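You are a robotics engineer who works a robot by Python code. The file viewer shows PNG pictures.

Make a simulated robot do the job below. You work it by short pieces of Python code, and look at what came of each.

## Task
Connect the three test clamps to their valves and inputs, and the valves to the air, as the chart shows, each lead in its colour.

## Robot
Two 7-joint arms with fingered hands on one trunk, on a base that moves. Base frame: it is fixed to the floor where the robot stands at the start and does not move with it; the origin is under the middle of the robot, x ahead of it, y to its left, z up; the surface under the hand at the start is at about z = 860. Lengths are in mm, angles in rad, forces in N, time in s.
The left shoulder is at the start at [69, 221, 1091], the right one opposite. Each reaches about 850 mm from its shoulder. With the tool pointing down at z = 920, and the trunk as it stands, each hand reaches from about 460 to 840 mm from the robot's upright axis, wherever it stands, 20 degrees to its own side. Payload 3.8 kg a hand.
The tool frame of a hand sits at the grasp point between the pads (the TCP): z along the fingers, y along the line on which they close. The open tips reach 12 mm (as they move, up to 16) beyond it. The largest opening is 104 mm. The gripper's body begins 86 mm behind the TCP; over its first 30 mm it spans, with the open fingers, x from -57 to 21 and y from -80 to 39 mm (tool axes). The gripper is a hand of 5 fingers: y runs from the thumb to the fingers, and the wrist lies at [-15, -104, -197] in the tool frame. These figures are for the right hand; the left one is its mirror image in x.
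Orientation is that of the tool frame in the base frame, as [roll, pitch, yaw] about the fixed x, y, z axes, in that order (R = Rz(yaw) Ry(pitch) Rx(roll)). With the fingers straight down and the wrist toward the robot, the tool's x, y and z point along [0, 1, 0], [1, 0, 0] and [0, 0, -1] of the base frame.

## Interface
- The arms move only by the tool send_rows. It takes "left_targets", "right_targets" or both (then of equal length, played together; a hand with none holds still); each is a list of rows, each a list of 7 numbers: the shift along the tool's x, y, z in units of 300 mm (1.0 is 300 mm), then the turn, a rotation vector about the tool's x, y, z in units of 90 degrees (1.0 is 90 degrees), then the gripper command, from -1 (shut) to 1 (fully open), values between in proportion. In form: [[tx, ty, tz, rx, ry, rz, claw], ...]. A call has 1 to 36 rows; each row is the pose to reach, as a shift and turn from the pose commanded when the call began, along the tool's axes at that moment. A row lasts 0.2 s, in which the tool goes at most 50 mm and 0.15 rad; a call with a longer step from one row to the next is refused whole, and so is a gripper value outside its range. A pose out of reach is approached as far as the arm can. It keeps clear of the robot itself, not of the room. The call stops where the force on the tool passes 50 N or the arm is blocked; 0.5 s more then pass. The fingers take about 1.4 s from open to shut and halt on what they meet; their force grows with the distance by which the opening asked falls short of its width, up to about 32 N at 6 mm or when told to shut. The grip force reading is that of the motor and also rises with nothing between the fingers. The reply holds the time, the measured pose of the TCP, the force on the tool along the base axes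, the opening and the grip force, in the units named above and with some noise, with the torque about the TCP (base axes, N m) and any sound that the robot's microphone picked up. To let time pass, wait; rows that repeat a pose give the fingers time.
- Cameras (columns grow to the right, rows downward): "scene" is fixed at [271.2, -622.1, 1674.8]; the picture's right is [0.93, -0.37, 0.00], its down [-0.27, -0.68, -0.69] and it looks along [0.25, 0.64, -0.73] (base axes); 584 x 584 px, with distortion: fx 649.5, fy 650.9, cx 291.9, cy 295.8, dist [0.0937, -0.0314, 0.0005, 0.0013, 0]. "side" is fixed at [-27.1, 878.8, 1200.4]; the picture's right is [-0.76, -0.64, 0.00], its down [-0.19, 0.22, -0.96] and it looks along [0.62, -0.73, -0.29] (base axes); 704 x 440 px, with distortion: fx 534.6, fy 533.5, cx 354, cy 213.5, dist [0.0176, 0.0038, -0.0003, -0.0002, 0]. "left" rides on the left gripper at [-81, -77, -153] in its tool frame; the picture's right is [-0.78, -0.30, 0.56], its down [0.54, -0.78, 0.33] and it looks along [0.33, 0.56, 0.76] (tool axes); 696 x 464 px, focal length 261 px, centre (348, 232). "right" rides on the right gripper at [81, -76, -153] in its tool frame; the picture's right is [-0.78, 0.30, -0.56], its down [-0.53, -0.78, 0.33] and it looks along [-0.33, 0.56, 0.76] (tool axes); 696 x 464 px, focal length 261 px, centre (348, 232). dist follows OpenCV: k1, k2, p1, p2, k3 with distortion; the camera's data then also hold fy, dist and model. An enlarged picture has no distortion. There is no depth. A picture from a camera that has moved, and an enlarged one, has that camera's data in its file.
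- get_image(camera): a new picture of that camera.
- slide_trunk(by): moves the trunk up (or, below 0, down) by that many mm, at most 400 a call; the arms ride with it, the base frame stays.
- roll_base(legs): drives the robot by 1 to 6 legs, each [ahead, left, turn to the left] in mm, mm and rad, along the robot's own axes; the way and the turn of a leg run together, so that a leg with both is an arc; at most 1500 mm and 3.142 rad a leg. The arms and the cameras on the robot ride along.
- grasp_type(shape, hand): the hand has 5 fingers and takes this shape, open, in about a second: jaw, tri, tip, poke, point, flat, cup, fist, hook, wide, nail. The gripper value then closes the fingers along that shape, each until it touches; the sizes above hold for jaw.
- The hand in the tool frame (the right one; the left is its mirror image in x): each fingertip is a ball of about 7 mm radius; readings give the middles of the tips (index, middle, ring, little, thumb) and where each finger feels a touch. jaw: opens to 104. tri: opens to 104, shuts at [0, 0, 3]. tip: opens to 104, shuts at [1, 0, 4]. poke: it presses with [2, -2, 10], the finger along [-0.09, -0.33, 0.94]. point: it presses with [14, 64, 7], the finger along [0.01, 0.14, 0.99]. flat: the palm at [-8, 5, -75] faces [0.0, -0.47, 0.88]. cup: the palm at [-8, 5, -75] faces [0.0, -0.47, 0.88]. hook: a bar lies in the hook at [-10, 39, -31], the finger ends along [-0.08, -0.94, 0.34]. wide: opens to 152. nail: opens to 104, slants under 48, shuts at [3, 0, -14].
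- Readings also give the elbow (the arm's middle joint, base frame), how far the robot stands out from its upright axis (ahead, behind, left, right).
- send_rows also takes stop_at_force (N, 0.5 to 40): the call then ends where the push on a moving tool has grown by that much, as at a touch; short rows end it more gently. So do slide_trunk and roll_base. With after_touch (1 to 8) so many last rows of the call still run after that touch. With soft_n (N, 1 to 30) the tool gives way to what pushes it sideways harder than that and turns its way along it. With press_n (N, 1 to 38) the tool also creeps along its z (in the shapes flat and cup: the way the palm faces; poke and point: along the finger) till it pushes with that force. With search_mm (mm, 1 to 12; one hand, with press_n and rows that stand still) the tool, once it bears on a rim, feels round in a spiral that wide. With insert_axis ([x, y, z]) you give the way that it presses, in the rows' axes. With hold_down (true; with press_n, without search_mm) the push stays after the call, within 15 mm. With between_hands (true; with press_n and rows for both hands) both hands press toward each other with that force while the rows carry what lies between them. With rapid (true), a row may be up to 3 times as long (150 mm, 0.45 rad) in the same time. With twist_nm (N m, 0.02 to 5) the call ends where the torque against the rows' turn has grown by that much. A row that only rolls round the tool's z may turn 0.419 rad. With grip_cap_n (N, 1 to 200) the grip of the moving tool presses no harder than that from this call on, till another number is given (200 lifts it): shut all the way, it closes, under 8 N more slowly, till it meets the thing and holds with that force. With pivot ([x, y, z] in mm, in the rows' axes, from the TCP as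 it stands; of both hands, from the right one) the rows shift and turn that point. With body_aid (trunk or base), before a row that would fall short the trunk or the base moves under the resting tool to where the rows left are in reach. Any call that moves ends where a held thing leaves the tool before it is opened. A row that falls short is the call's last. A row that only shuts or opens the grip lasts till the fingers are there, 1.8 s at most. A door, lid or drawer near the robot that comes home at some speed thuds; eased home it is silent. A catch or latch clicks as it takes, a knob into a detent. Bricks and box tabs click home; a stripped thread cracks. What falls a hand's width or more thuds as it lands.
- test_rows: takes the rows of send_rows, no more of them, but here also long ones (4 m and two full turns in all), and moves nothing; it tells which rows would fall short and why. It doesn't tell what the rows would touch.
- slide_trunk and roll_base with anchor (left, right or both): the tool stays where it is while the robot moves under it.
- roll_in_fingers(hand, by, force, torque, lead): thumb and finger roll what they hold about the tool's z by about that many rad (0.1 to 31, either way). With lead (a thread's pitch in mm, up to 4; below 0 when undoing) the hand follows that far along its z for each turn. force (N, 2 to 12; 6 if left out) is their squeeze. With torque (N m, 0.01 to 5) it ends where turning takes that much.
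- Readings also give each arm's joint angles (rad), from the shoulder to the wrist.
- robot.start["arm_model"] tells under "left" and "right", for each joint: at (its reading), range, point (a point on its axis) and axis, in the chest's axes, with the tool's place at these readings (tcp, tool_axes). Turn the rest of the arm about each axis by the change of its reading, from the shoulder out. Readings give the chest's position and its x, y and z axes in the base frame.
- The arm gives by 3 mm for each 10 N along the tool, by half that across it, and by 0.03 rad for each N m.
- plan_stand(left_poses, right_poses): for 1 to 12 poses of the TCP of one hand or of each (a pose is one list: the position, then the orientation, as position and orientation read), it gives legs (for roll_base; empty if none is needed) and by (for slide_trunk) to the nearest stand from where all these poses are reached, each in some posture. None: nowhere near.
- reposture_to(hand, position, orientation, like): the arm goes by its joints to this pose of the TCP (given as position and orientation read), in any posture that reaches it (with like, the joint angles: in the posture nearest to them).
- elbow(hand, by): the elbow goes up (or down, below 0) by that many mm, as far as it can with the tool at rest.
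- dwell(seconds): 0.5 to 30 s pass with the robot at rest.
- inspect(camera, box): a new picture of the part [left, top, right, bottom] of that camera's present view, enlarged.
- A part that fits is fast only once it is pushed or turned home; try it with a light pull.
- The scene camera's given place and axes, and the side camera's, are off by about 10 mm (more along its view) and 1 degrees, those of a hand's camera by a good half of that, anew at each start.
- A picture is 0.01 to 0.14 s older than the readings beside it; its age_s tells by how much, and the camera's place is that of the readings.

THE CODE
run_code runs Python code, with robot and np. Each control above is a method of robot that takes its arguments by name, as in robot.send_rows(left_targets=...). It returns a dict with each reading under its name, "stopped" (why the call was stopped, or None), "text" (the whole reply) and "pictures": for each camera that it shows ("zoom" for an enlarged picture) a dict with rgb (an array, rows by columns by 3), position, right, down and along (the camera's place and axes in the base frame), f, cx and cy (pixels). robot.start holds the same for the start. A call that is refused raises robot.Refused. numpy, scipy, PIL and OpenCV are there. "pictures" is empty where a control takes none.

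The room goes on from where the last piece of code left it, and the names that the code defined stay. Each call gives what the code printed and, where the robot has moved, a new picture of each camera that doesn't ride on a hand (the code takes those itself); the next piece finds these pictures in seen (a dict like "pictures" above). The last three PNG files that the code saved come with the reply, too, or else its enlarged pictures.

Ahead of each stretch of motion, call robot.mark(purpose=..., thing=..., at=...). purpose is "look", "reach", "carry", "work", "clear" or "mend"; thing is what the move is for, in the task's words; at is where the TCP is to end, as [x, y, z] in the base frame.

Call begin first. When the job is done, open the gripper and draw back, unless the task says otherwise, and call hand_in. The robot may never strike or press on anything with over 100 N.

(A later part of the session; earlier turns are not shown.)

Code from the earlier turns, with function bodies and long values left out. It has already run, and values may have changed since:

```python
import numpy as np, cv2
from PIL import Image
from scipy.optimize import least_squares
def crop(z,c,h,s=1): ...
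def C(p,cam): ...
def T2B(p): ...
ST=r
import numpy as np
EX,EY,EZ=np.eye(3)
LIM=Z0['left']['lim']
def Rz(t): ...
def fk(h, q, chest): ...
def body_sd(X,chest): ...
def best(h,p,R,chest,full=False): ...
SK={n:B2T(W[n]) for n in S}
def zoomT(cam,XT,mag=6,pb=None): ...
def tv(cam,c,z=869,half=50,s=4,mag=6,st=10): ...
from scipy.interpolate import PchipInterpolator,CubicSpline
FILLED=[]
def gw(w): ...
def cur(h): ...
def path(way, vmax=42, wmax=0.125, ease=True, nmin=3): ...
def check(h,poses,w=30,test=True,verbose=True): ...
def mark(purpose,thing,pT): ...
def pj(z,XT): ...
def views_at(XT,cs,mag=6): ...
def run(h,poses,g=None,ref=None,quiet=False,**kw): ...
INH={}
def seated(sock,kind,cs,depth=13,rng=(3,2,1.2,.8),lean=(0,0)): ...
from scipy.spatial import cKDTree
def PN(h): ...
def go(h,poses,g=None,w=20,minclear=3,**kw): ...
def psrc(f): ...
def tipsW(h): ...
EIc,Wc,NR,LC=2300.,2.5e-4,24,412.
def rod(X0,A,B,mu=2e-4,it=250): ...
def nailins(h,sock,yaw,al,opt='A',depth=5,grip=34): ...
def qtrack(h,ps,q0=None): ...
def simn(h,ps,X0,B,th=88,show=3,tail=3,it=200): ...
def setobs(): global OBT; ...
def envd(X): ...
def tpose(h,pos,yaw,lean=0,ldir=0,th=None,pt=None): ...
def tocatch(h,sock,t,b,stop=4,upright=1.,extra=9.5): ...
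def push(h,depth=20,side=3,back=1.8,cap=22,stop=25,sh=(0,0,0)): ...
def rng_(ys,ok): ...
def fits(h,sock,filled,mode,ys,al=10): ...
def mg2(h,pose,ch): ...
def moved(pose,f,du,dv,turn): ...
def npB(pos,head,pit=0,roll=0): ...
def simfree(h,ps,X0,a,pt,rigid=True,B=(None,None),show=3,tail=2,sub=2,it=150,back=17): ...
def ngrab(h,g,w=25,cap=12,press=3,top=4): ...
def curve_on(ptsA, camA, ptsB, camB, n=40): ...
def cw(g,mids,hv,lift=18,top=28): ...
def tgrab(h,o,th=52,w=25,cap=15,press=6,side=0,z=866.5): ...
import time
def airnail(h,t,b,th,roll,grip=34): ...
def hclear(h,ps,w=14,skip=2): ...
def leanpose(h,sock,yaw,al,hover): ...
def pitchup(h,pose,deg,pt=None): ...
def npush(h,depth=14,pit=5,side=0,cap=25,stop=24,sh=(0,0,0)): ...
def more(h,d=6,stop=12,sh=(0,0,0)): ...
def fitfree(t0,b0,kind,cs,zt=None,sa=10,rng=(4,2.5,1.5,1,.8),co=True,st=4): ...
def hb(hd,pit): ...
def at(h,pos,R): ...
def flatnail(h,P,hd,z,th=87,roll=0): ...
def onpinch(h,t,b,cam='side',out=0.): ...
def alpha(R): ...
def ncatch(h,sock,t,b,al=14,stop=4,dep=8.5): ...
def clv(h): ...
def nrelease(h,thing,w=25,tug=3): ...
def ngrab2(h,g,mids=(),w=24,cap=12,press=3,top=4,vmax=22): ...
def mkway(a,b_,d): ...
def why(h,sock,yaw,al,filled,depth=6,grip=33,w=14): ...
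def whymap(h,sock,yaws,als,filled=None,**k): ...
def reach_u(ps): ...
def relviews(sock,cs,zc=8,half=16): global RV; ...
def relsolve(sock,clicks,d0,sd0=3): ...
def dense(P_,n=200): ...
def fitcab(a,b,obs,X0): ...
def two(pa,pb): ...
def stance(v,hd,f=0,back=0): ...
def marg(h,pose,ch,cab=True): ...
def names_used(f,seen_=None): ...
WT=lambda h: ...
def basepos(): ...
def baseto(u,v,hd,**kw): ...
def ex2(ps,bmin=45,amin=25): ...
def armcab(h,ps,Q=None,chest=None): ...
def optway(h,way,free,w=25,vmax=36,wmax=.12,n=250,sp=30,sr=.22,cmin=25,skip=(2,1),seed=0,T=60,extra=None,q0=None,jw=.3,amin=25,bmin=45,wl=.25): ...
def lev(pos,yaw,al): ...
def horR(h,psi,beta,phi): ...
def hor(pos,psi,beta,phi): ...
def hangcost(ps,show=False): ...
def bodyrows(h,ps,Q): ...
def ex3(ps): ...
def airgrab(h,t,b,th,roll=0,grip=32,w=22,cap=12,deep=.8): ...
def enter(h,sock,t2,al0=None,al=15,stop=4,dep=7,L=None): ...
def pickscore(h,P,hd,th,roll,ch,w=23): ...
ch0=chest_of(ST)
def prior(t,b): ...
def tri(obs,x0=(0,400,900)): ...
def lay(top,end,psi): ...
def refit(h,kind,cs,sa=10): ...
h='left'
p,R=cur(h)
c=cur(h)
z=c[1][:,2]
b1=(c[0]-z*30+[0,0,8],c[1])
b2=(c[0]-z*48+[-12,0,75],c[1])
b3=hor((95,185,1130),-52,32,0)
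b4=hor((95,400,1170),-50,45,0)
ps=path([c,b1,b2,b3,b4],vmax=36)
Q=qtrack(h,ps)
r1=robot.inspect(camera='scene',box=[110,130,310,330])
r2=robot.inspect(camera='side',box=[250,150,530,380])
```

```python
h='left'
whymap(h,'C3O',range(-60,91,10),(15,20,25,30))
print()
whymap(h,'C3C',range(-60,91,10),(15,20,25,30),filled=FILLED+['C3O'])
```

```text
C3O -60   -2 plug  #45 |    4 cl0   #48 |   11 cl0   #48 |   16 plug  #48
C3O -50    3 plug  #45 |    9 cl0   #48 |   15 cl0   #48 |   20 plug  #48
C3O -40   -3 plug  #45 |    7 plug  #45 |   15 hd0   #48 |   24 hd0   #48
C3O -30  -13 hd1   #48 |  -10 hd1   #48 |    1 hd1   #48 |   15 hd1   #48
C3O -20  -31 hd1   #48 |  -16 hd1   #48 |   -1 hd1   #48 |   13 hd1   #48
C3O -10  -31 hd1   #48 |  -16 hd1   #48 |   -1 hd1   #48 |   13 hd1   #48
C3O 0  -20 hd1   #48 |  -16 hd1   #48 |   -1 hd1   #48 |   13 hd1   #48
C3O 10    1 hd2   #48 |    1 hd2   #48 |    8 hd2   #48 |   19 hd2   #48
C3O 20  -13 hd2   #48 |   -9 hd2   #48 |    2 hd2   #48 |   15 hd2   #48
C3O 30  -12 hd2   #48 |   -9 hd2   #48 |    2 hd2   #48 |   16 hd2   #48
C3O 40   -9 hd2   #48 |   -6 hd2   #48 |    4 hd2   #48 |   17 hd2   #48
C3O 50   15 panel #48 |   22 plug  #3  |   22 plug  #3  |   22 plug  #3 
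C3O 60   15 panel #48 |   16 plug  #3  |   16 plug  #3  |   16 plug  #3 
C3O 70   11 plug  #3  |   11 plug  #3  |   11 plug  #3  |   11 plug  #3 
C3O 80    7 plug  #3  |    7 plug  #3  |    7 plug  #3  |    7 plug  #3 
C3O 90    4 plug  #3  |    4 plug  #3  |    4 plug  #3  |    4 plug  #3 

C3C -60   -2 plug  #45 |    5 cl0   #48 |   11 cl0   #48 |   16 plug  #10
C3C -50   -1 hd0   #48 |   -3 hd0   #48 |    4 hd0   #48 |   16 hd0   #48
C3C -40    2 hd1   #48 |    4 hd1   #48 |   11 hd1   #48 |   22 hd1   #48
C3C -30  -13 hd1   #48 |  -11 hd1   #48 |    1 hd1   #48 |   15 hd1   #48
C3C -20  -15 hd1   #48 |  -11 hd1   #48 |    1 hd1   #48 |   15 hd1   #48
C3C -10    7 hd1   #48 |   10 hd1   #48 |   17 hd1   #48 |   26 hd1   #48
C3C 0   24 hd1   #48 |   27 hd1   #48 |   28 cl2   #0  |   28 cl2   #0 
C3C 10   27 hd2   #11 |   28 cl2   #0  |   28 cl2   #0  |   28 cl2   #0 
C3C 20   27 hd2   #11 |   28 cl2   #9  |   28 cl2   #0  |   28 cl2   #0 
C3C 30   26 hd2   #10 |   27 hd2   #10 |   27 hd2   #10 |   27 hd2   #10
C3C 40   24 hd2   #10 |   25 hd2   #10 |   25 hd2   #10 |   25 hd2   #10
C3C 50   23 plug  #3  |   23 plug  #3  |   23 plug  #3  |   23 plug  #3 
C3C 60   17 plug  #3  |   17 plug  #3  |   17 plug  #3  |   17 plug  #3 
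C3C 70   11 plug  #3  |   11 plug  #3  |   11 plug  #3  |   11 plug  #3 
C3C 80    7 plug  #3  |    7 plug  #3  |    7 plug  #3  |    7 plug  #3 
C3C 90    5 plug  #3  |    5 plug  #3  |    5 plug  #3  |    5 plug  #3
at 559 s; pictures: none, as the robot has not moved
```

```python
h='left'
def chshift(du,dv,turn=0,dz=0):
    p,R=ch0;o=np.r_[basepos()[0],0];Z=Rz(np.radians(turn));return o+Z@(p-o)+[du,dv,dz],Z@R
def score(h,g,ch,w=14):
    q,s=best(h,*g,ch,True);o=[]
    for i in np.flatnonzero((s>.02)&(q[:,5]>0))[::2]:
        F=fk(h,q[i],ch);E_=F['E'];Wp=g[0]+g[1]@WT(h);X=E_+np.outer(np.linspace(.15,1,10),Wp-E_)
        bd=(body_sd(X,ch)-np.linspace(50,35,10)).min();ac=armcab(h,[g],q[i:i+1],ch)[0];o.append((min(s[i]*150,bd,ac+10),s[i],bd,ac,q[i]))
    if not o:return '   -   '
    x=max(o,key=lambda x:x[0]);return '%.2f/%3.0f/%3.0f'%x[1:4]
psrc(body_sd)
poses={'pickB':flatnail(h,np.array([118,381.]),-86,868.3,70,-1.5),'C3O-20':nailins(h,'C3O',-20,30),'C3O-5':nailins(h,'C3O',-5,30),'C3O10':nailins(h,'C3O',10,27),'C3C0':nailins(h,'C3C',0,20),'1A':nailins(h,'1A',-50,18),'bB':flatnail(h,np.array([222,195.]),-85,868.3,75,-1.5)}
print(list(poses))
for du,dv,tn in[(0,0,0),(-60,0,0),(-60,-60,0),(-100,-100,0),(0,-100,0),(-50,0,-15),(-50,-100,-15),(-100,-200,0),(0,0,-20)]:
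    ch=chshift(du,dv,tn);print(du,dv,tn,' | '.join(score(h,g,ch) for g in poses.values()))
```

```text
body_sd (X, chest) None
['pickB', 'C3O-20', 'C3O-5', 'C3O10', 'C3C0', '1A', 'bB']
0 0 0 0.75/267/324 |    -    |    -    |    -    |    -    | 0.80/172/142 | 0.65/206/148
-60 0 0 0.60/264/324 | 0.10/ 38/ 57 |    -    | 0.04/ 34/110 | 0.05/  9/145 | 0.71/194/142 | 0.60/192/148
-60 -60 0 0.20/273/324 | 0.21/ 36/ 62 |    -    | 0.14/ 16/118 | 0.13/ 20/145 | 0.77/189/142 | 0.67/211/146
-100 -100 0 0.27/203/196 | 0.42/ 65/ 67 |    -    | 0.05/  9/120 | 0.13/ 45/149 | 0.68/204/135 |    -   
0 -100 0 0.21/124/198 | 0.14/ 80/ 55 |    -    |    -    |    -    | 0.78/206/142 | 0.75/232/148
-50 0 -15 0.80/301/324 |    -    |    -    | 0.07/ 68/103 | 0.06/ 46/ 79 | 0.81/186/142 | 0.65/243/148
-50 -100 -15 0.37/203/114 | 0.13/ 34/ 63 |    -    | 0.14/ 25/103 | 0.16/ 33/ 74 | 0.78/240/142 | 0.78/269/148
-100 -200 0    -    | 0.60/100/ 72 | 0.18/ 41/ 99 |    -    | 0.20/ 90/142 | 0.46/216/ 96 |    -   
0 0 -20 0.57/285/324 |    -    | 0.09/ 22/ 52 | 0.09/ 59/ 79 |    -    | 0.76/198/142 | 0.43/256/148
at 559 s; pictures: none, as the robot has not moved
```

```python
A_=SK['1B']+[0,0,36]
for L in(280,310,340,360,375):
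    Bp=np.r_[SK['1B'][:2]+L*hb(120,0)[:2],867];X0=dense([A_,A_+[-10,20,60],(A_+Bp)/2+[0,0,80],Bp],NR+1);X=X0
    for k in range(4):X,M=rod(X,(A_,EZ),(Bp,None),mu=0,it=400)
    F=.5*(X[-1]-Bp);print(L,'force on plug',F.round(3),'radial %.3f'%(F@hb(120,0)),'top',X[:,2].max().round())
for P in[(-20,370),(-45,350),(5,380)]:
    for hd in(120,130,140,150):
        print(P,hd,'L',' | '.join(score('left',flatnail('left',np.array(P,float),hd,868.3,th,-1.5),ch0) for th in(70,85)),'  R',[None if x is None else (float(round(x[1],2)),round(x[2]),round(x[4])) for x in[pickscore('right',P,hd,th,-1.5,ch0) for th in(72,82)]])
```

```text
280 force on plug [-0.02  0.03 -0.03] radial 0.033 top 1047.0
310 force on plug [-0.01  0.01 -0.02] radial 0.013 top 1034.0
340 force on plug [ 0.02 -0.04  0.01] radial -0.046 top 1018.0
360 force on plug [ 0.09 -0.16  0.07] radial -0.181 top 1004.0
375 force on plug [ 0.25 -0.43  0.17] radial -0.499 top 992.0
(-20, 370) 120 L 0.42/234/240 | 0.55/249/272   R [(0.15, 36, 9), (0.14, 42, 9)]
(-20, 370) 130 L 0.43/240/262 | 0.58/255/289   R [(0.15, 31, 9), (0.15, 40, 9)]
(-20, 370) 140 L 0.51/245/282 | 0.65/260/303   R [(0.18, 22, 9), (0.15, 37, 9)]
(-20, 370) 150 L 0.52/252/301 | 0.66/266/317   R [(0.14, 22, 9), (0.15, 36, 9)]
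(-45, 350) 120 L 0.47/231/214 | 0.53/246/249   R [(0.17, 37, 9), (0.2, 38, 9)]
(-45, 350) 130 L 0.48/237/236 | 0.60/251/265   R [(0.18, 31, 9), (0.22, 34, 9)]
(-45, 350) 140 L 0.55/244/257 | 0.63/256/281   R [(0.14, 26, 9), (0.19, 37, 9)]
(-45, 350) 150 L 0.56/251/277 | 0.72/258/295   R [(0.03, 29, 9), (0.18, 34, 9)]
(5, 380) 120 L 0.40/232/257 | 0.50/248/288   R [(0.14, 31, 9), (0.13, 38, 9)]
(5, 380) 130 L 0.43/237/278 | 0.53/253/304   R [(0.14, 28, 9), (0.14, 36, 9)]
(5, 380) 140 L 0.46/242/297 | 0.60/258/318   R [(0.09, 33, 9), (0.14, 34, 9)]
(5, 380) 150 L 0.49/249/316 | 0.65/263/330   R [(0.08, 27, 9), (0.13, 33, 9)]
at 559 s; pictures: none, as the robot has not moved
```

```python
zl=zoomT('left',(150,260,940),1.7);zs=zoomT('side',(150,260,940),2.2);zc=zoomT('scene',(150,240,940),3)
Image.fromarray(zl['rgb']).save('a.png');Image.fromarray(zs['rgb']).save('b.png');Image.fromarray(zc['rgb']).save('c.png')
print(zl['rgb'].shape,zs['rgb'].shape,zc['rgb'].shape)
for z in(zl,zs,zc):print(pj(z,np.array([SK['1B']+[0,0,36],[116,400,867]])).round())
```

```text
(464, 696, 3) (442, 704, 3) (584, 584, 3)
[[218. 221.]
 [611. 189.]]
[[457. 117.]
 [287. 427.]]
[[471. 420.]
 [140. 274.]]
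at 559 s; pictures: a.png, b.png, c.png
```

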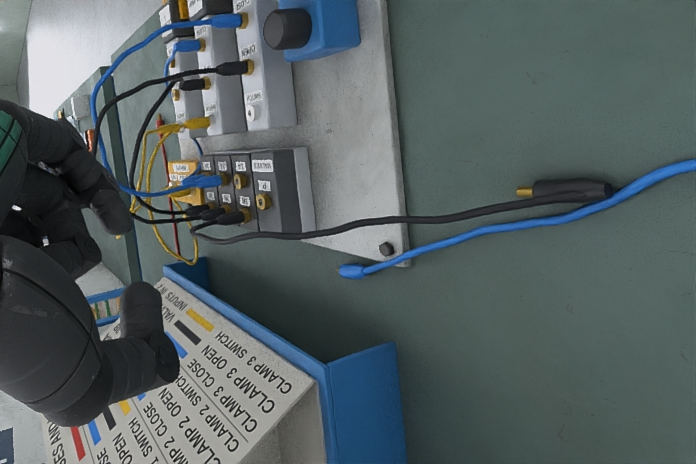

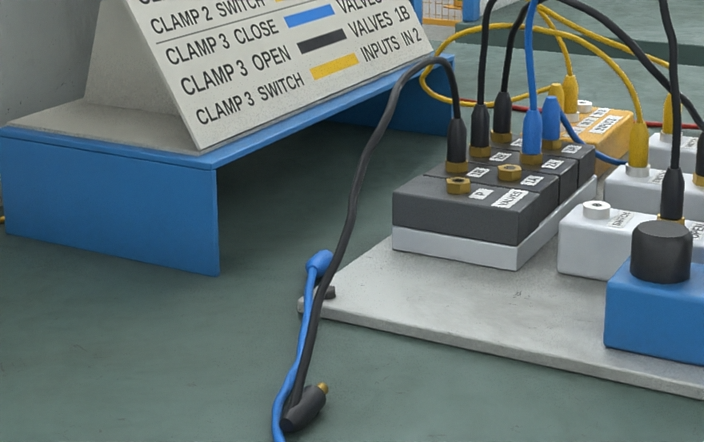

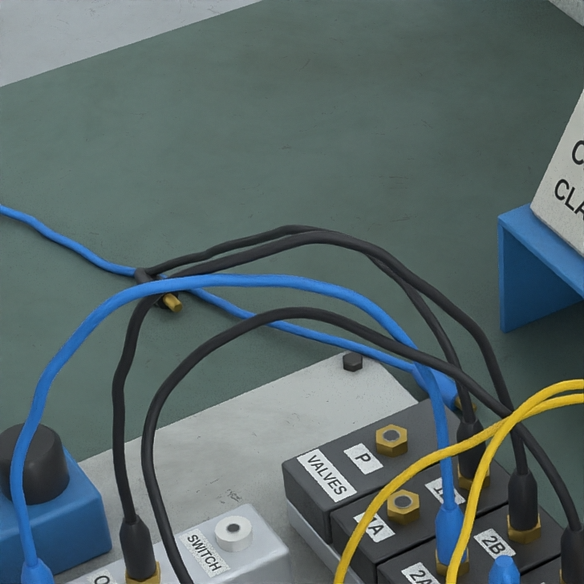

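```python
def fitcab2(A,B,obs,X0,n=29,L=412):
    X0=dense(X0,n);D=[(z,dense(np.array(px,float),600)) for z,px in obs];TR=[cKDTree(d) for z,d in D]
    def r(x):
        X=np.r_[[A],x.reshape(-1,3),[B]];sg=np.linalg.norm(np.diff(X,axis=0),axis=1);o=[(sg-sg.mean())/1.,[(sg.sum()-L)/6],(X[2:]-2*X[1:-1]+X[:-2]).ravel()/5]
        for (z,d),tr in zip(D,TR):
            uv=pj(z,X[1:-1]);i=np.clip(tr.query(uv)[1],1,598);tg=d[i+1]-d[i-1];tg/=np.linalg.norm(tg,axis=1)[:,None];e=uv-d[i];o.append((e[:,0]*tg[:,1]-e[:,1]*tg[:,0])/1.5)
        return np.concatenate(o)
    s=least_squares(r,X0[1:-1].ravel(),loss='soft_l1');X=np.r_[[A],s.x.reshape(-1,3),[B]];print('rms %.2f len %.0f'%(np.sqrt(np.mean(s.fun**2)),np.linalg.norm(np.diff(X,axis=0),axis=1).sum()));return X
A_=SK['1B']+[0,0,36];B_=np.array([116,400,867.])
XK=fitcab2(A_,B_,[(zl,[(218,221),(200,226),(193,232),(205,239),(225,241),(260,235),(300,236),(330,232),(360,223),(400,219),(440,219),(470,213),(510,205),(560,199),(600,194),(611,190)]),(zs,[(457,117),(455,90),(447,66),(435,60),(415,68),(397,90),(385,122),(365,155),(355,195),(350,225),(338,255),(320,293),(312,330),(303,370),(294,400),(289,420)]),(zc,[(470,420),(462,385),(447,345),(420,305),(395,275),(360,247),(330,234),(305,231),(280,239),(245,242),(215,250),(185,262),(160,270),(140,274)])],[A_,A_+[2,20,45],(160,150,1005),(150,260,950),B_])
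print(XK.round().astype(int).tolist())
def alongc(X,s):
    X=X[::-1];t_=np.r_[0,np.cumsum(np.linalg.norm(np.diff(X,axis=0),axis=1))];f=PchipInterpolator(t_,X);d=f(s-8)-f(s+8);return f(s),d/np.linalg.norm(d)
for s_ in(80,95,110):
    P,d=alongc(XK,s_);print(s_,P,'hd %.0f pitch %.0f'%(np.degrees(np.arctan2(d[1],d[0])),np.degrees(np.arcsin(-d[2]))))
h='left';P,d=alongc(XK,100)
for psi in(-80,-70):
    for beta in(40,55,70):
        g=hor(P,psi,beta,0);print('grab',psi,beta,score(h,g,ch0),hclear(h,[g],30).round())
for pos in[(70,-70,1150),(60,-40,1180)]:
    for psi in(10,25,40):
        print('L',pos,psi,[score(h,hor(pos,psi,beta,0),ch0) for beta in(65,80,95)])
h='right'
for pos in[(-15,-120,1110),(-20,-80,1140)]:
    print('R',pos,[score(h,hor(pos,psi,17,0),ch0) for psi in(45,55,70,85)])
```

```text
rms 0.31 len 423
[[163, 58, 962], [162, 62, 977], [161, 68, 991], [161, 77, 1003], [160, 90, 1011], [159, 104, 1017], [158, 118, 1020], [159, 133, 1021], [159, 148, 1019], [159, 163, 1015], [157, 178, 1012], [153, 192, 1009], [150, 206, 1004], [148, 218, 996], [149, 230, 986], [150, 242, 977], [147, 255, 969], [143, 268, 962], [139, 280, 955], [135, 292, 947], [134, 304, 938], [134, 316, 929], [134, 328, 920], [131, 340, 910], [128, 352, 901], [125, 363, 892], [122, 375, 883], [120, 388, 875], [116, 400, 867]]
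80 [132.29 336.66 912.9 ] hd 105 pitch 38
95 [133.95 325.11 922.23] hd 91 pitch 38
110 [133.8  313.24 931.43] hd 89 pitch 37
grab -80 40    -    [57.]
grab -80 55    -    [58.]
grab -80 70 0.17/205/242 [58.]
grab -70 40 0.32/238/313 [57.]
grab -70 55 0.36/235/307 [58.]
grab -70 70 0.32/219/280 [58.]
L (70, -70, 1150) 10 ['0.19/108/102', '0.30/ 49/191', '0.32/ 84/185']
L (70, -70, 1150) 25 ['0.29/ 45/201', '0.10/ 94/188', '0.17/ 48/186']
L (70, -70, 1150) 40 ['0.29/ 70/188', '0.36/ 86/188', '0.37/104/183']
L (60, -40, 1180) 10 ['0.21/100/120', '0.39/ 45/219', '0.39/ 83/215']
L (60, -40, 1180) 25 ['0.25/ 52/225', '0.09/ 97/218', '0.32/ 32/215']
L (60, -40, 1180) 40 ['0.39/ 70/216', '0.45/ 69/228', '0.37/107/215']
R (-15, -120, 1110) ['0.27/283/270', '0.39/301/264', '0.56/309/241', '0.37/302/209']
R (-20, -80, 1140) ['0.16/262/270', '0.28/279/262', '0.45/296/243', '0.45/295/212']
at 559 s; pictures: none, as the robot has not moved
```

```python
h='left';c=cur(h);P,d=alongc(XK,100)
gc=hor(P,-72,55,0);pre=(gc[0]-gc[1][:,2]*30,gc[1])
wayH=[gc,hor((120,270,1040),-62,56,0),hor((100,150,1190),-35,64,0),hor((80,20,1220),5,76,0),hor((70,-60,1165),35,82,0)]
q0=np.array(ST['left_joint angles']);ps1=path([c,(gc[0]-gc[1][:,2]*90+[0,0,20],gc[1]),pre],vmax=36);Q1=qtrack(h,ps1);print(np.minimum(Q1-LIM[:,0],LIM[:,1]-Q1).min(1).round(2),hclear(h,ps1,30).round())
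ps2=path(wayH,vmax=34,wmax=.11);Q2=qtrack(h,ps2,Q1[-1]);print(np.minimum(Q2-LIM[:,0],LIM[:,1]-Q2).min(1).round(2),hclear(h,ps2).round(),armcab(h,ps2,Q2).round());print(Q2[::3].round(2))
mark('reach','black lead from valve 1B',gc[0])
r=go(h,ps1,gw(28),w=28,ref=c);time.sleep(.4)
V=views_at(P,('scene','side','left'),6);I,T=tipsW(h)
def tiles(V,P,half=40,marks=()):
    o=[]
    for z in V:
        sc_=z['f']/((T2B(P)-z['position'])@z['along']);cc=pj(z,P)[0];s=500/2/half/sc_;im=cv2.resize(crop(z,cc,half*sc_,s),(500,500));im=(255*(im/255.)**.75).astype(np.uint8).copy();z['_c']=(cc,s)
        for X,col in marks:
            for u in pj(z,np.atleast_2d(X)):pt=((u-cc)*s+250).astype(int);cv2.circle(im,(int(pt[0]),int(pt[1])),2,col,-1)
        o.append(im)
    Image.fromarray(np.hstack(o)).save('a.png')
tiles(V,P,45,[(dense(XK,80),(255,0,255)),(P,(0,255,0)),(np.array([I,T]),(255,0,0))])
```

```text
[0.28 0.24 0.2  0.17 0.14 0.14 0.18 0.21 0.23] [273. 253. 230. 201. 170. 139. 108.  89.  82.]
[0.26 0.32 0.38 0.43 0.49 0.55 0.61 0.65 0.71 0.78 0.86 0.91 0.87 0.82 0.74 0.57 0.41 0.26 0.14 0.07 0.02 0.01 0.04] [ 66.  93. 119. 136. 147. 136. 124. 110.  97.  88.  82.  81.  85.  89.  94.  96.  97.  97.  95.  93.  95.  98.  99.] [307. 322. 327. 327. 322. 314. 308. 304. 301. 296. 288. 281. 275. 270. 266. 263. 261. 256. 247. 236. 224. 216. 214.]
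[[ 1.39  0.4  -1.63  0.64 -0.83  1.74  0.19]
 [ 1.54  0.6  -1.61  1.09 -0.75  1.58  0.57]
 [ 1.7   0.65 -1.6   1.35 -0.71  1.4   0.99]
 [ 1.89  0.58 -1.62  1.47 -0.72  1.22  1.45]
 [ 2.03  0.47 -1.69  1.55 -0.79  1.01  1.94]
 [ 2.18  0.31 -1.79  1.55 -0.86  0.87  2.43]
 [ 2.39  0.1  -1.99  1.53 -0.81  0.68  2.86]
 [ 2.66 -0.25 -2.29  1.51 -0.33  0.45  3.  ]]
9 rows; min: hand 82@8, plugs 236@8, arm 189@8, other 441@8, body 203@8, joint% 14@4 table  jump 0.12 qend [1.42, 0.45, -1.63, 0.67, -0.83, 1.78, 0.19]
t 561.3 stopped: None
left pinch [133.25 325.19 934.68] w 28.1 gf 0.0 F [0.14 0.17 0.3 ] q [1.32, 0.44, -1.34, 0.66, -1.07, 1.85, 0.24] m 0.16 elbow [-125.69  452.91 1167.  ] armclear 188
   err [ 1.35 -0.57 -1.55] [0.24 0.16 0.24]
at 561 s; pictures: scene, side, a.png
```

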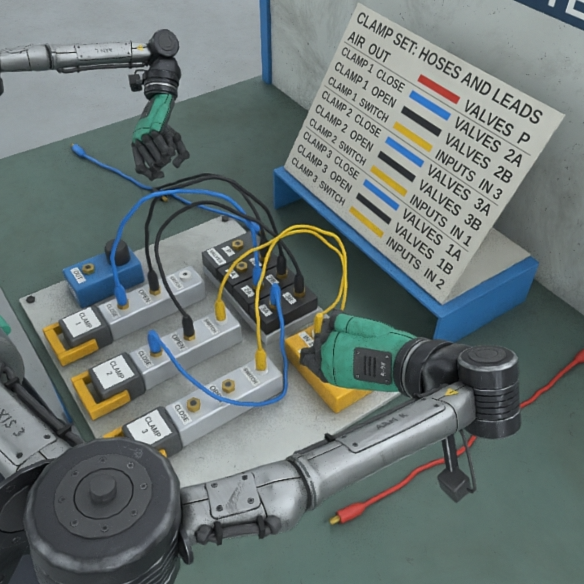

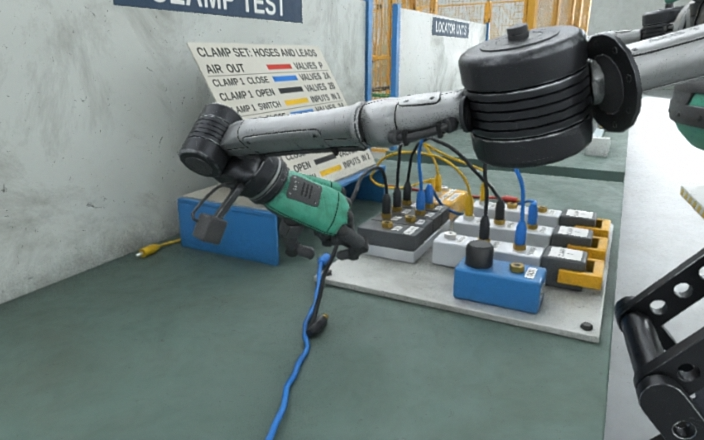

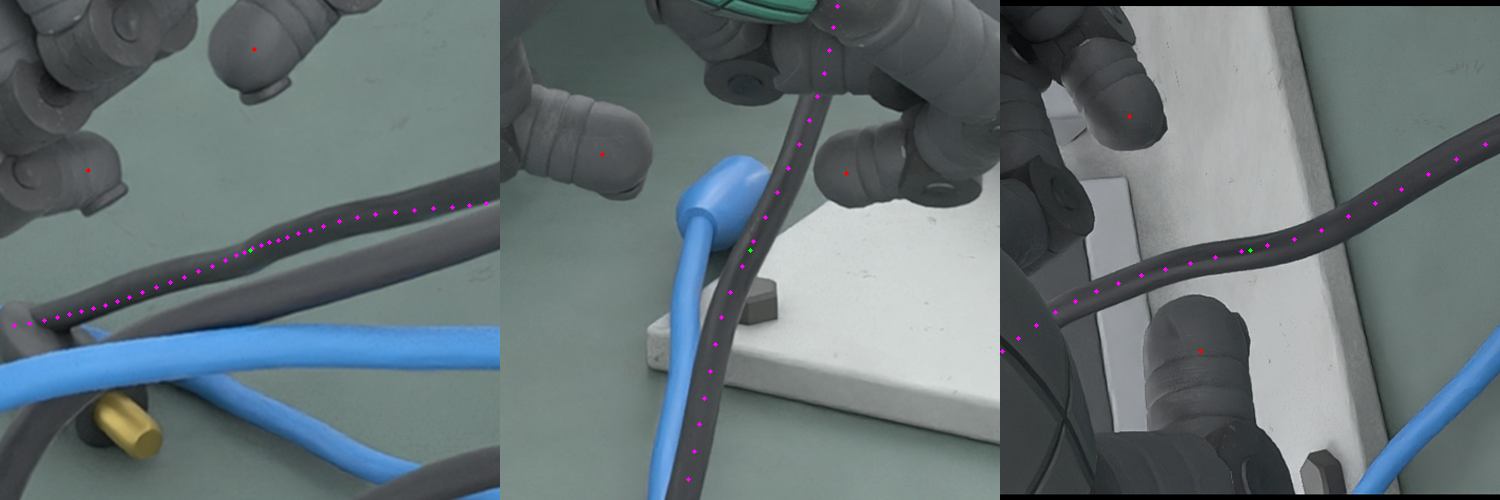

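```python
c=cur(h);e=c[0]-pre[0];g2=(gc[0]+gc[1][:,2]*.8-e*.7,gc[1])
ps=path([c,g2],vmax=12,nmin=3);r=run(h,ps+[g2]*3,g=[gw(28)]*len(ps)+[-1]*3,ref=c,grip_cap_n=12)
I,T=tipsW(h);print(ST['left_fingertips'],(I+T)/2-P,np.linalg.norm(I-T))
V=views_at(P,('scene','side','left'),6);tiles(V,P,45,[(P,(0,255,0)),(np.array([I,T]),(255,0,0))])
```

```text
t 564.8 stopped: None
  > left_mean force: [-0.15, 0.26, -0.16]
  > right_mean force: [0.01, -0.36, 0.11]
left pinch [136.39 309.81 912.58] w 0.2 gf 11.5 F [ 0.1  -0.02 -0.1 ] q [1.3, 0.37, -1.35, 0.59, -1.09, 1.82, 0.2] m 0.19 elbow [-119.81  433.15 1158.2 ] armclear 166
   err [-0.02  0.45  0.49] [0.24 0.16 0.24]
[[-3.7, 4.8, -13.3], [9.0, -3.8, -52.2], [23.8, -6.9, -59.9], [35.7, -7.4, -67.1], [-2.7, -11.7, -14.6]] [1.79 1.82 0.03] 16.581314785022318
at 565 s; pictures: scene, side, a.png
```

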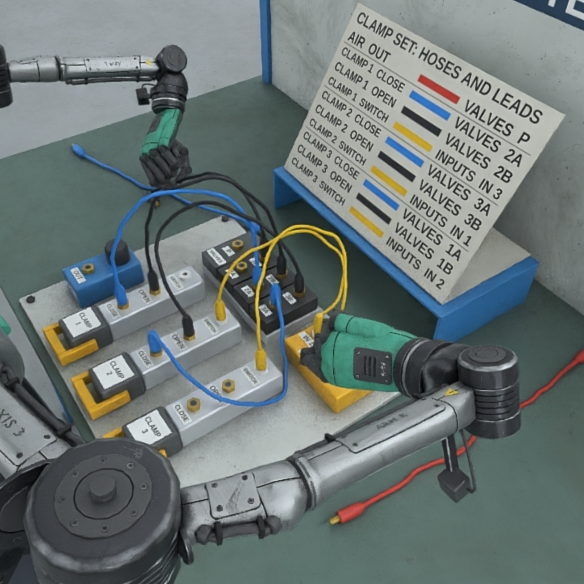

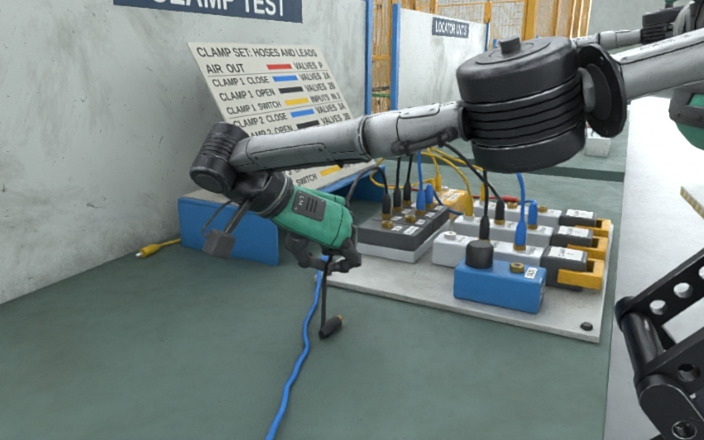

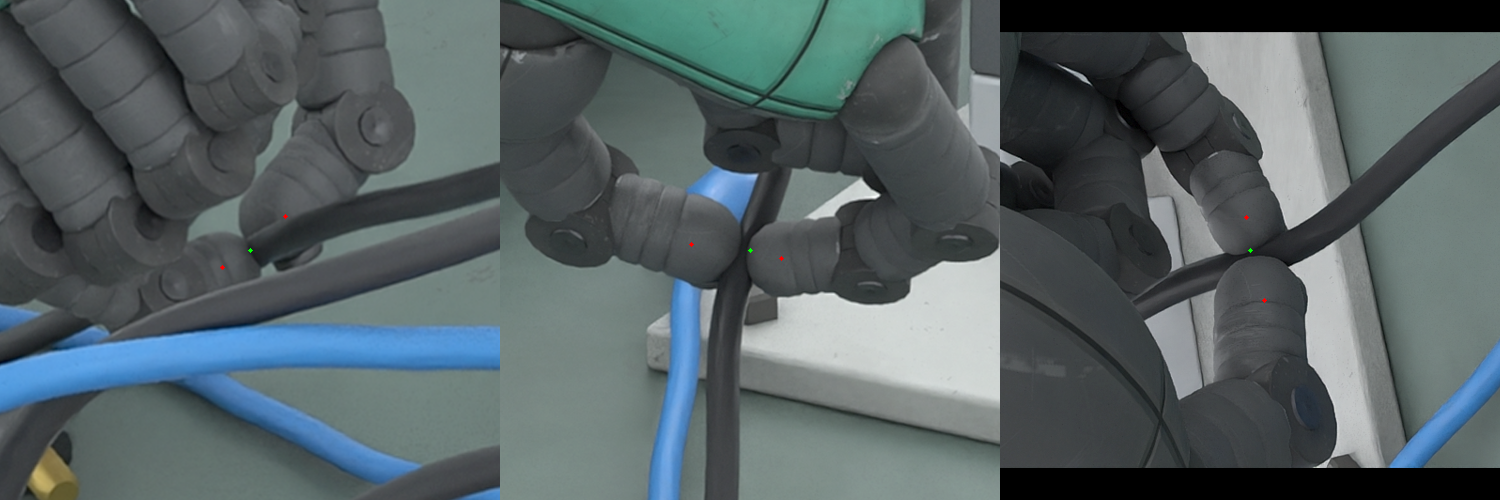

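```python
h='left';c=cur(h)
wayH=[c,hor((125,285,1020),-64,62,0),hor((110,175,1170),-38,85,0),hor((95,45,1215),-2,104,0),hor((75,-55,1175),24,100,0)]
def teth(ps):return max(0,max(np.linalg.norm(p+R@PN(h)-A_) for p,R in ps)-278)*.5
ps=optway(h,wayH,[1,2,3,4],w=10,vmax=32,wmax=.11,n=150,sp=8,sr=.1,T=30,skip=(0,0),extra=teth,jw=.25)
print([(p+R@PN(h)).round().tolist() for p,R in ps[::3]],ps[-1][1].round(2))
```

```text
opt: 150 tries J 6.2 rows 21 jm 0.20 clear 67 jump 0.16 armcab 199 body 82 qend [2.05, -0.01, -1.87, 1.18, -0.56, 0.9, 2.75] [[-0.5, -0.0, 1.2, -0.0, 1.2, 0.4], [0.0, 0.4, 0.5, -0.2, 0.3, 0.1], [-0.4, -0.5, -0.8, -0.2, -0.0, 0.0], [0.8, -0.1, 0.2, -0.8, 0.7, -0.8]] (True, 'every row is in reach')
[[132.0, 319.0, 935.0], [122.0, 289.0, 1020.0], [115.0, 243.0, 1105.0], [110.0, 180.0, 1173.0], [102.0, 118.0, 1197.0], [93.0, 51.0, 1209.0], [84.0, -30.0, 1188.0]] [[ 0.91  0.33 -0.23]
 [ 0.31 -0.94 -0.13]
 [-0.26  0.05 -0.96]]
at 565 s; pictures: scene, side
```

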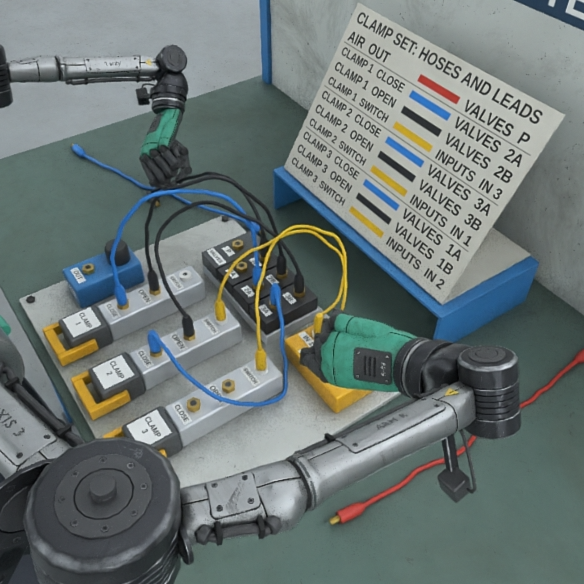

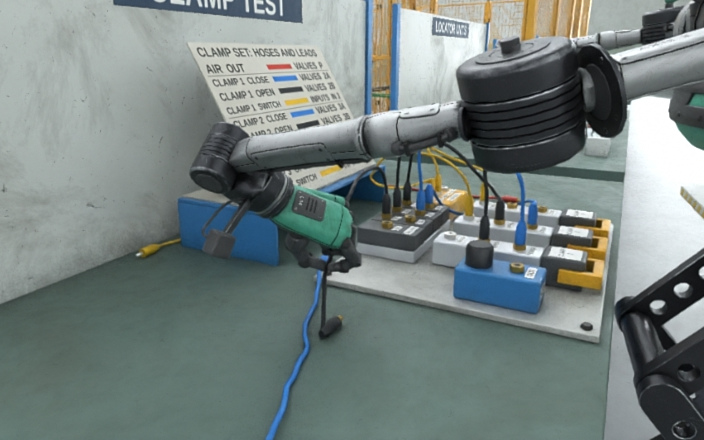

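```python
mark('carry','black lead for clamp 3 OPEN',ps[-1][0])
r=go(h,ps,-1,w=10,ref=c);time.sleep(1.5)
Image.fromarray(robot.get_image(camera='left')['pictures']['left']['rgb']).save('a.png');Image.fromarray(robot.get_image(camera='right')['pictures']['right']['rgb']).save('b.png')
```

```text
21 rows; min: hand 67@0, plugs 201@20, arm 174@0, other 168@20, body 82@20, joint% 20@0 table  jump 0.16 qend [2.05, -0.01, -1.87, 1.18, -0.56, 0.9, 2.75]
t 569.7 stopped: None
left pinch [  76.36  -58.23 1161.54] w 0.2 gf 12.2 F [ 0.27 -0.58 -0.3 ] q [1.86, 0.03, -1.58, 1.19, -0.95, 1.03, 2.93] m 0.07 elbow [ -89.31  338.   1310.8 ] armclear 298
   err [-3.15 -0.4   3.15] [ 0.    0.07 -0.1 ]
at 571 s; pictures: scene, side, a.png, b.png
```

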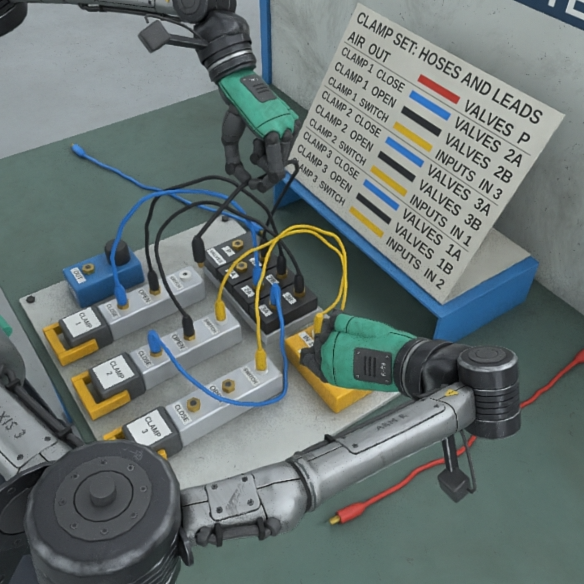

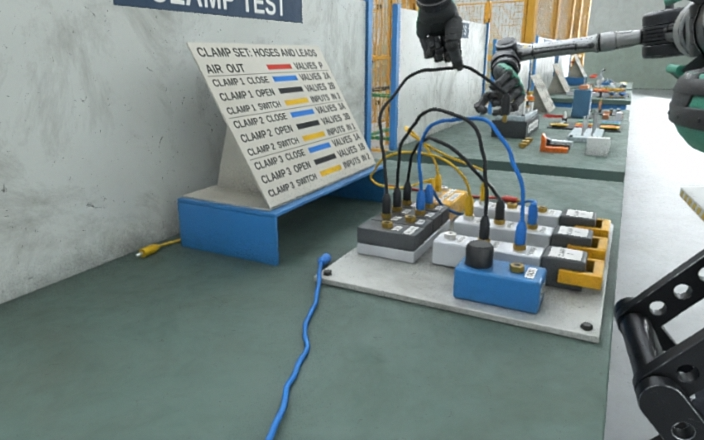

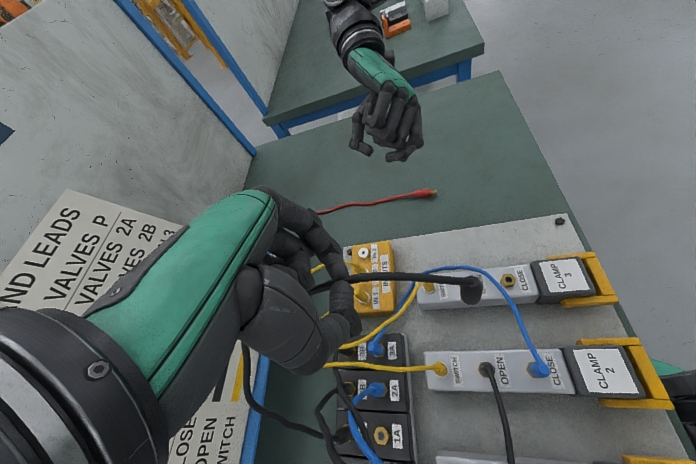

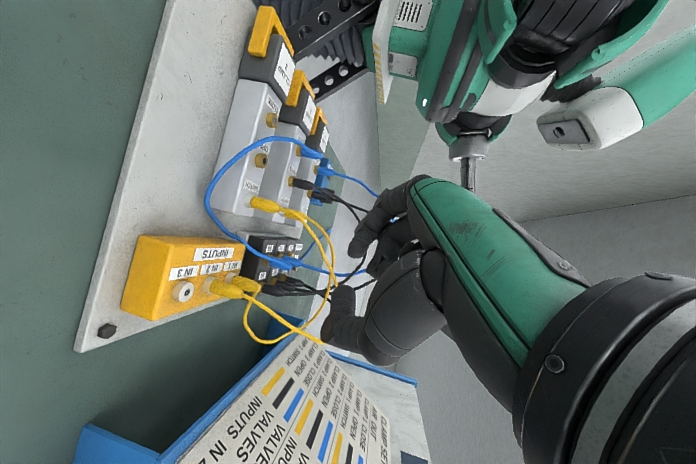

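```python
sc_=C(seen['scene'],'scene');sd_=C(seen['side'],'side')
x,e=tri([(sc_,(198,238)),(sd_,(505,92))],(0,-80,1120));print(x,e)
for k in range(2):
    HT,HB=fitfree(x-[0,0,50] if k==0 else HT,hb(0,90) if k==0 else HB,'black',('scene','side','left'),None,co=(k==0),st=6)
    time.sleep(.37)
```

```text
[  -5.65  -64.12 1134.91] [ 0.7 -0.9  1.3  0.9]
tip [  -7.22  -62.16 1084.83] pinch [  -7.16  -61.15 1118.82] heading -93.5 pitch 88.3 [38, 23, 22] [0.1  0.26 0.17 0.21 0.45]
tip [  -7.28  -62.23 1084.93] pinch [  -7.16  -61.1  1118.91] heading -96.0 pitch 88.1 [38, 24, 22] [0.1  0.25 0.17 0.21 0.42]
at 571 s; pictures: m.png
```

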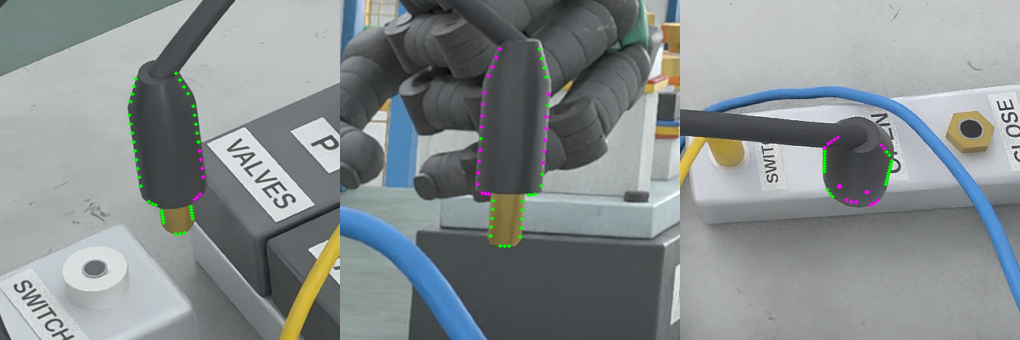

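```python
h='right';c=cur(h)
whymap(h,'C3O',range(35,86,10),(12,17,22))
Rg=nailins(h,'C3O',65,17)[1];gH=at(h,HT-HB*32,Rg);pre=(gH[0]-gH[1][:,2]*30,gH[1])
ps=path([c,(gH[0]-gH[1][:,2]*80+[10,0,-20],gH[1]),pre],vmax=36);Q=qtrack(h,ps+[gH]);print(np.minimum(Q-LIM[:,0],LIM[:,1]-Q).min(1).round(2),hclear(h,ps+[gH],28).round());print(check(h,[pre,gH],28,test=False).round())
mark('reach','black lead for clamp 3 OPEN',gH[0])
r=go(h,ps,gw(28),w=28,ref=c);time.sleep(.5)
HT,HB=fitfree(HT,HB,'black',('scene','side','right','left'),None,co=False,st=6)
```

```text
C3O 35   17 table #48 |   26 nut   #6  |   28 cl2   #2 
C3O 45   17 table #48 |   25 nut   #6  |   25 plug  #10
C3O 55   17 table #48 |   19 plug  #10 |   19 plug  #10
C3O 65   13 plug  #10 |   13 plug  #10 |   13 plug  #10
C3O 75    7 plug  #10 |    7 plug  #10 |    7 plug  #10
C3O 85    3 plug  #10 |    3 plug  #10 |    3 plug  #10
[0.33 0.37 0.42 0.47 0.52 0.5  0.44 0.42 0.41 0.42] [160. 158. 159. 157. 150. 139. 130. 125. 123. 105.]
2 rows; min: hand 99@0, plugs 143@1, arm 221@1, other 66@1, body 171@0, joint% 41@0 table  jump 0.70 qend [1.39, 1.67, -1.51, 2.1, -0.26, 1.2, 0.09]
[[ 99. 153. 237.  76. 171.  41.   0.]
 [ 99. 143. 221.  66. 175.  42.   0.]]
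9 rows; min: hand 99@0, plugs 149@5, arm 237@8, other 76@8, body 171@8, joint% 33@0 table  jump 0.14 qend [1.25, 1.76, -1.37, 2.1, -0.22, 1.28, 0.06]
t 572.7 stopped: None
right pinch [  -9.21  -70.71 1124.1 ] w 29.0 gf 0.1 F [0.29 0.34 0.2 ] q [1.48, 1.74, -1.58, 2.09, -0.26, 1.29, 0.09] m 0.42 elbow [-293.78 -407.68 1247.8 ] armclear 237
   err [ 2.93 -0.12  1.63] [ 0.13 -0.11  0.35]
tip [  -7.11  -61.87 1084.95] pinch [  -7.25  -60.89 1118.94] heading -81.7 pitch 88.3 [0, 40, 39, 21] [0.27 1.32 0.23 0.43 0.6 ]
at 573 s; pictures: scene, side, m.png
```

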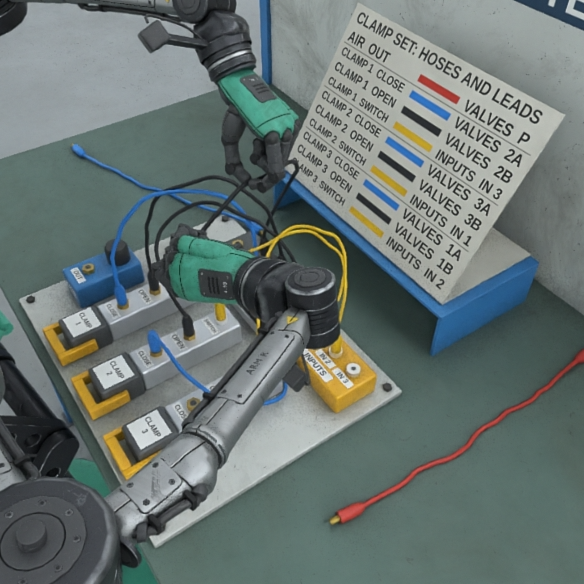

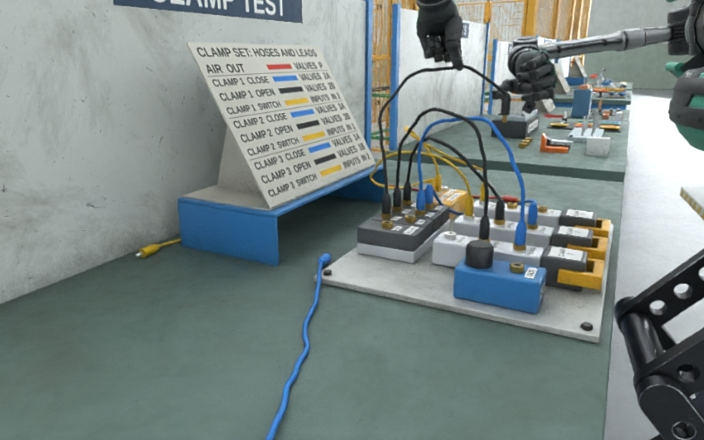

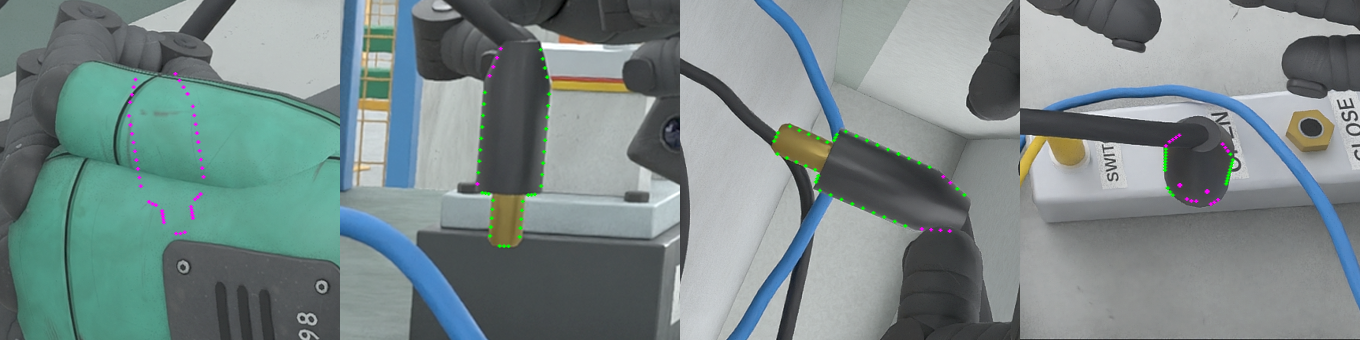

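```python
c=cur(h);Pp=HT-HB*32;gH=at(h,Pp+Rg[:,2]*.8,Rg);e=c[0]-pre[0]
ps=path([c,(gH[0]-e*.3,gH[1])],vmax=12,nmin=3);r=run(h,ps,g=gw(26),ref=c);time.sleep(.3)
I,T=tipsW(h);print('mid-plug (tool axes)',((I+T)/2-Pp)@Rg)
V=views_at(Pp,('side','left','right'),6);tiles(V,Pp,35,[(Pp,(0,255,0)),(np.array([I,T,(I+T)/2]),(255,0,0))])
```

```text
t 574.2 stopped: None
right pinch [  -1.87  -44.2  1113.  ] w 26.1 gf 0.1 F [ 0.39 -0.09 -0.5 ] q [1.45, 1.68, -1.59, 2.1, -0.27, 1.2, 0.09] m 0.41 elbow [-274.37 -408.72 1243.1 ] armclear 219
   err [-1.26 -0.54 -0.01] [ 0.1  -0.04 -0.28]
mid-plug (tool axes) [ 1.16  1.7  -0.06]
at 574 s; pictures: scene, side, a.png
```

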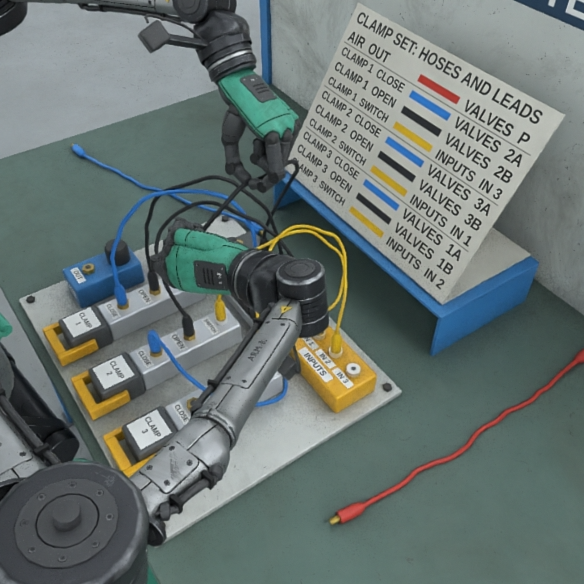

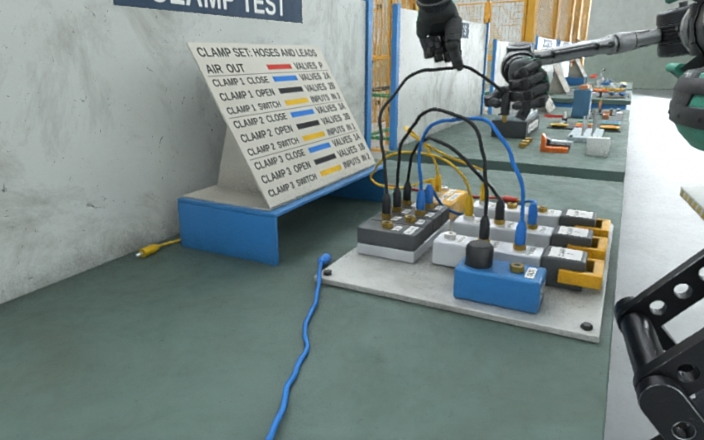

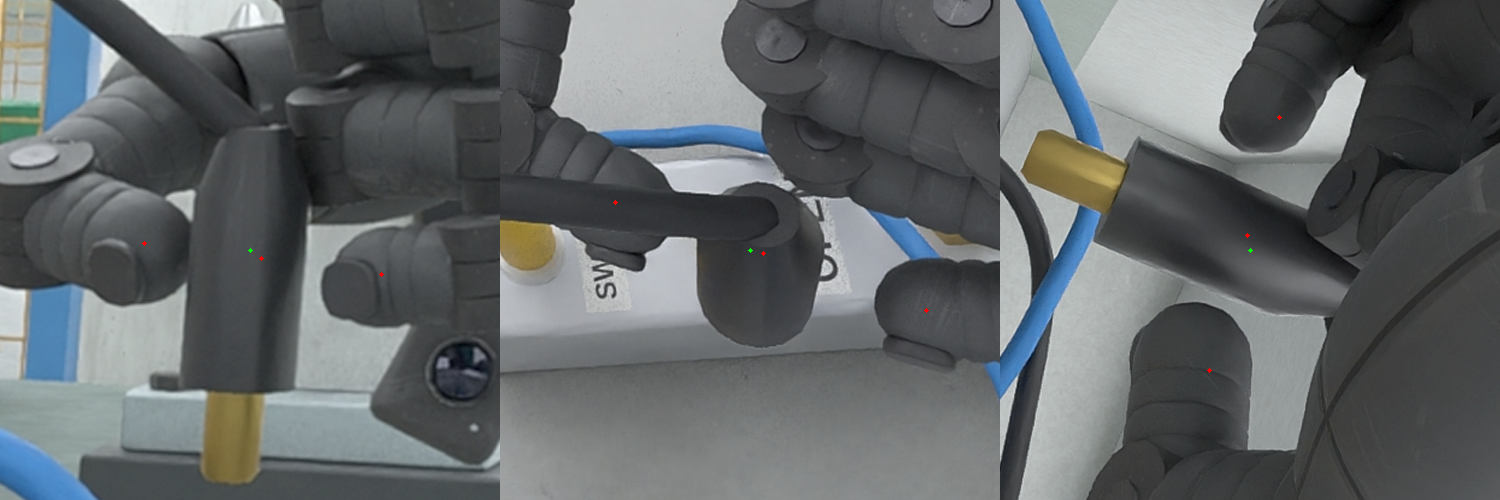

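```python
c=cur(h);g2=(c[0]+Rg@np.array([-.8,-1.2,.5]),c[1])
r=run(h,[g2]*3,g=-1,ref=c,grip_cap_n=15)
p,R=cur(h);INH[h]=((HT-p)@R,HB@R);t,b=refit(h,'black',('side','right','left'),sa=6)
```

```text
t 575.3 stopped: None
  > left_mean force: [-0.23, -0.02, 0.15]
  > right_mean force: [-0.09, 0.11, 0.29]
  > right_touch: [[3.3, 7.0, -13.3], -, -, -, [3.4, -9.5, -15.5]]
right pinch [  -0.29  -44.48 1113.2 ] w 12.4 gf 15.5 F [-0.07 -0.29 -0.3 ] q [1.45, 1.68, -1.58, 2.1, -0.26, 1.2, 0.09] m 0.41 elbow [-274.37 -408.72 1243.1 ] armclear 220
   err [ 0.19 -0.42 -0.42] [0. 0. 0.]
in hand: theta 72.3 skew -0.9 pinch from tip 31.5 lateral 0.3 outward 0.5
[  -6.31  -62.21 1084.72] heading 18.4 pitch 88.8 [27, 30, 6]
at 575 s; pictures: scene, side, m.png
```

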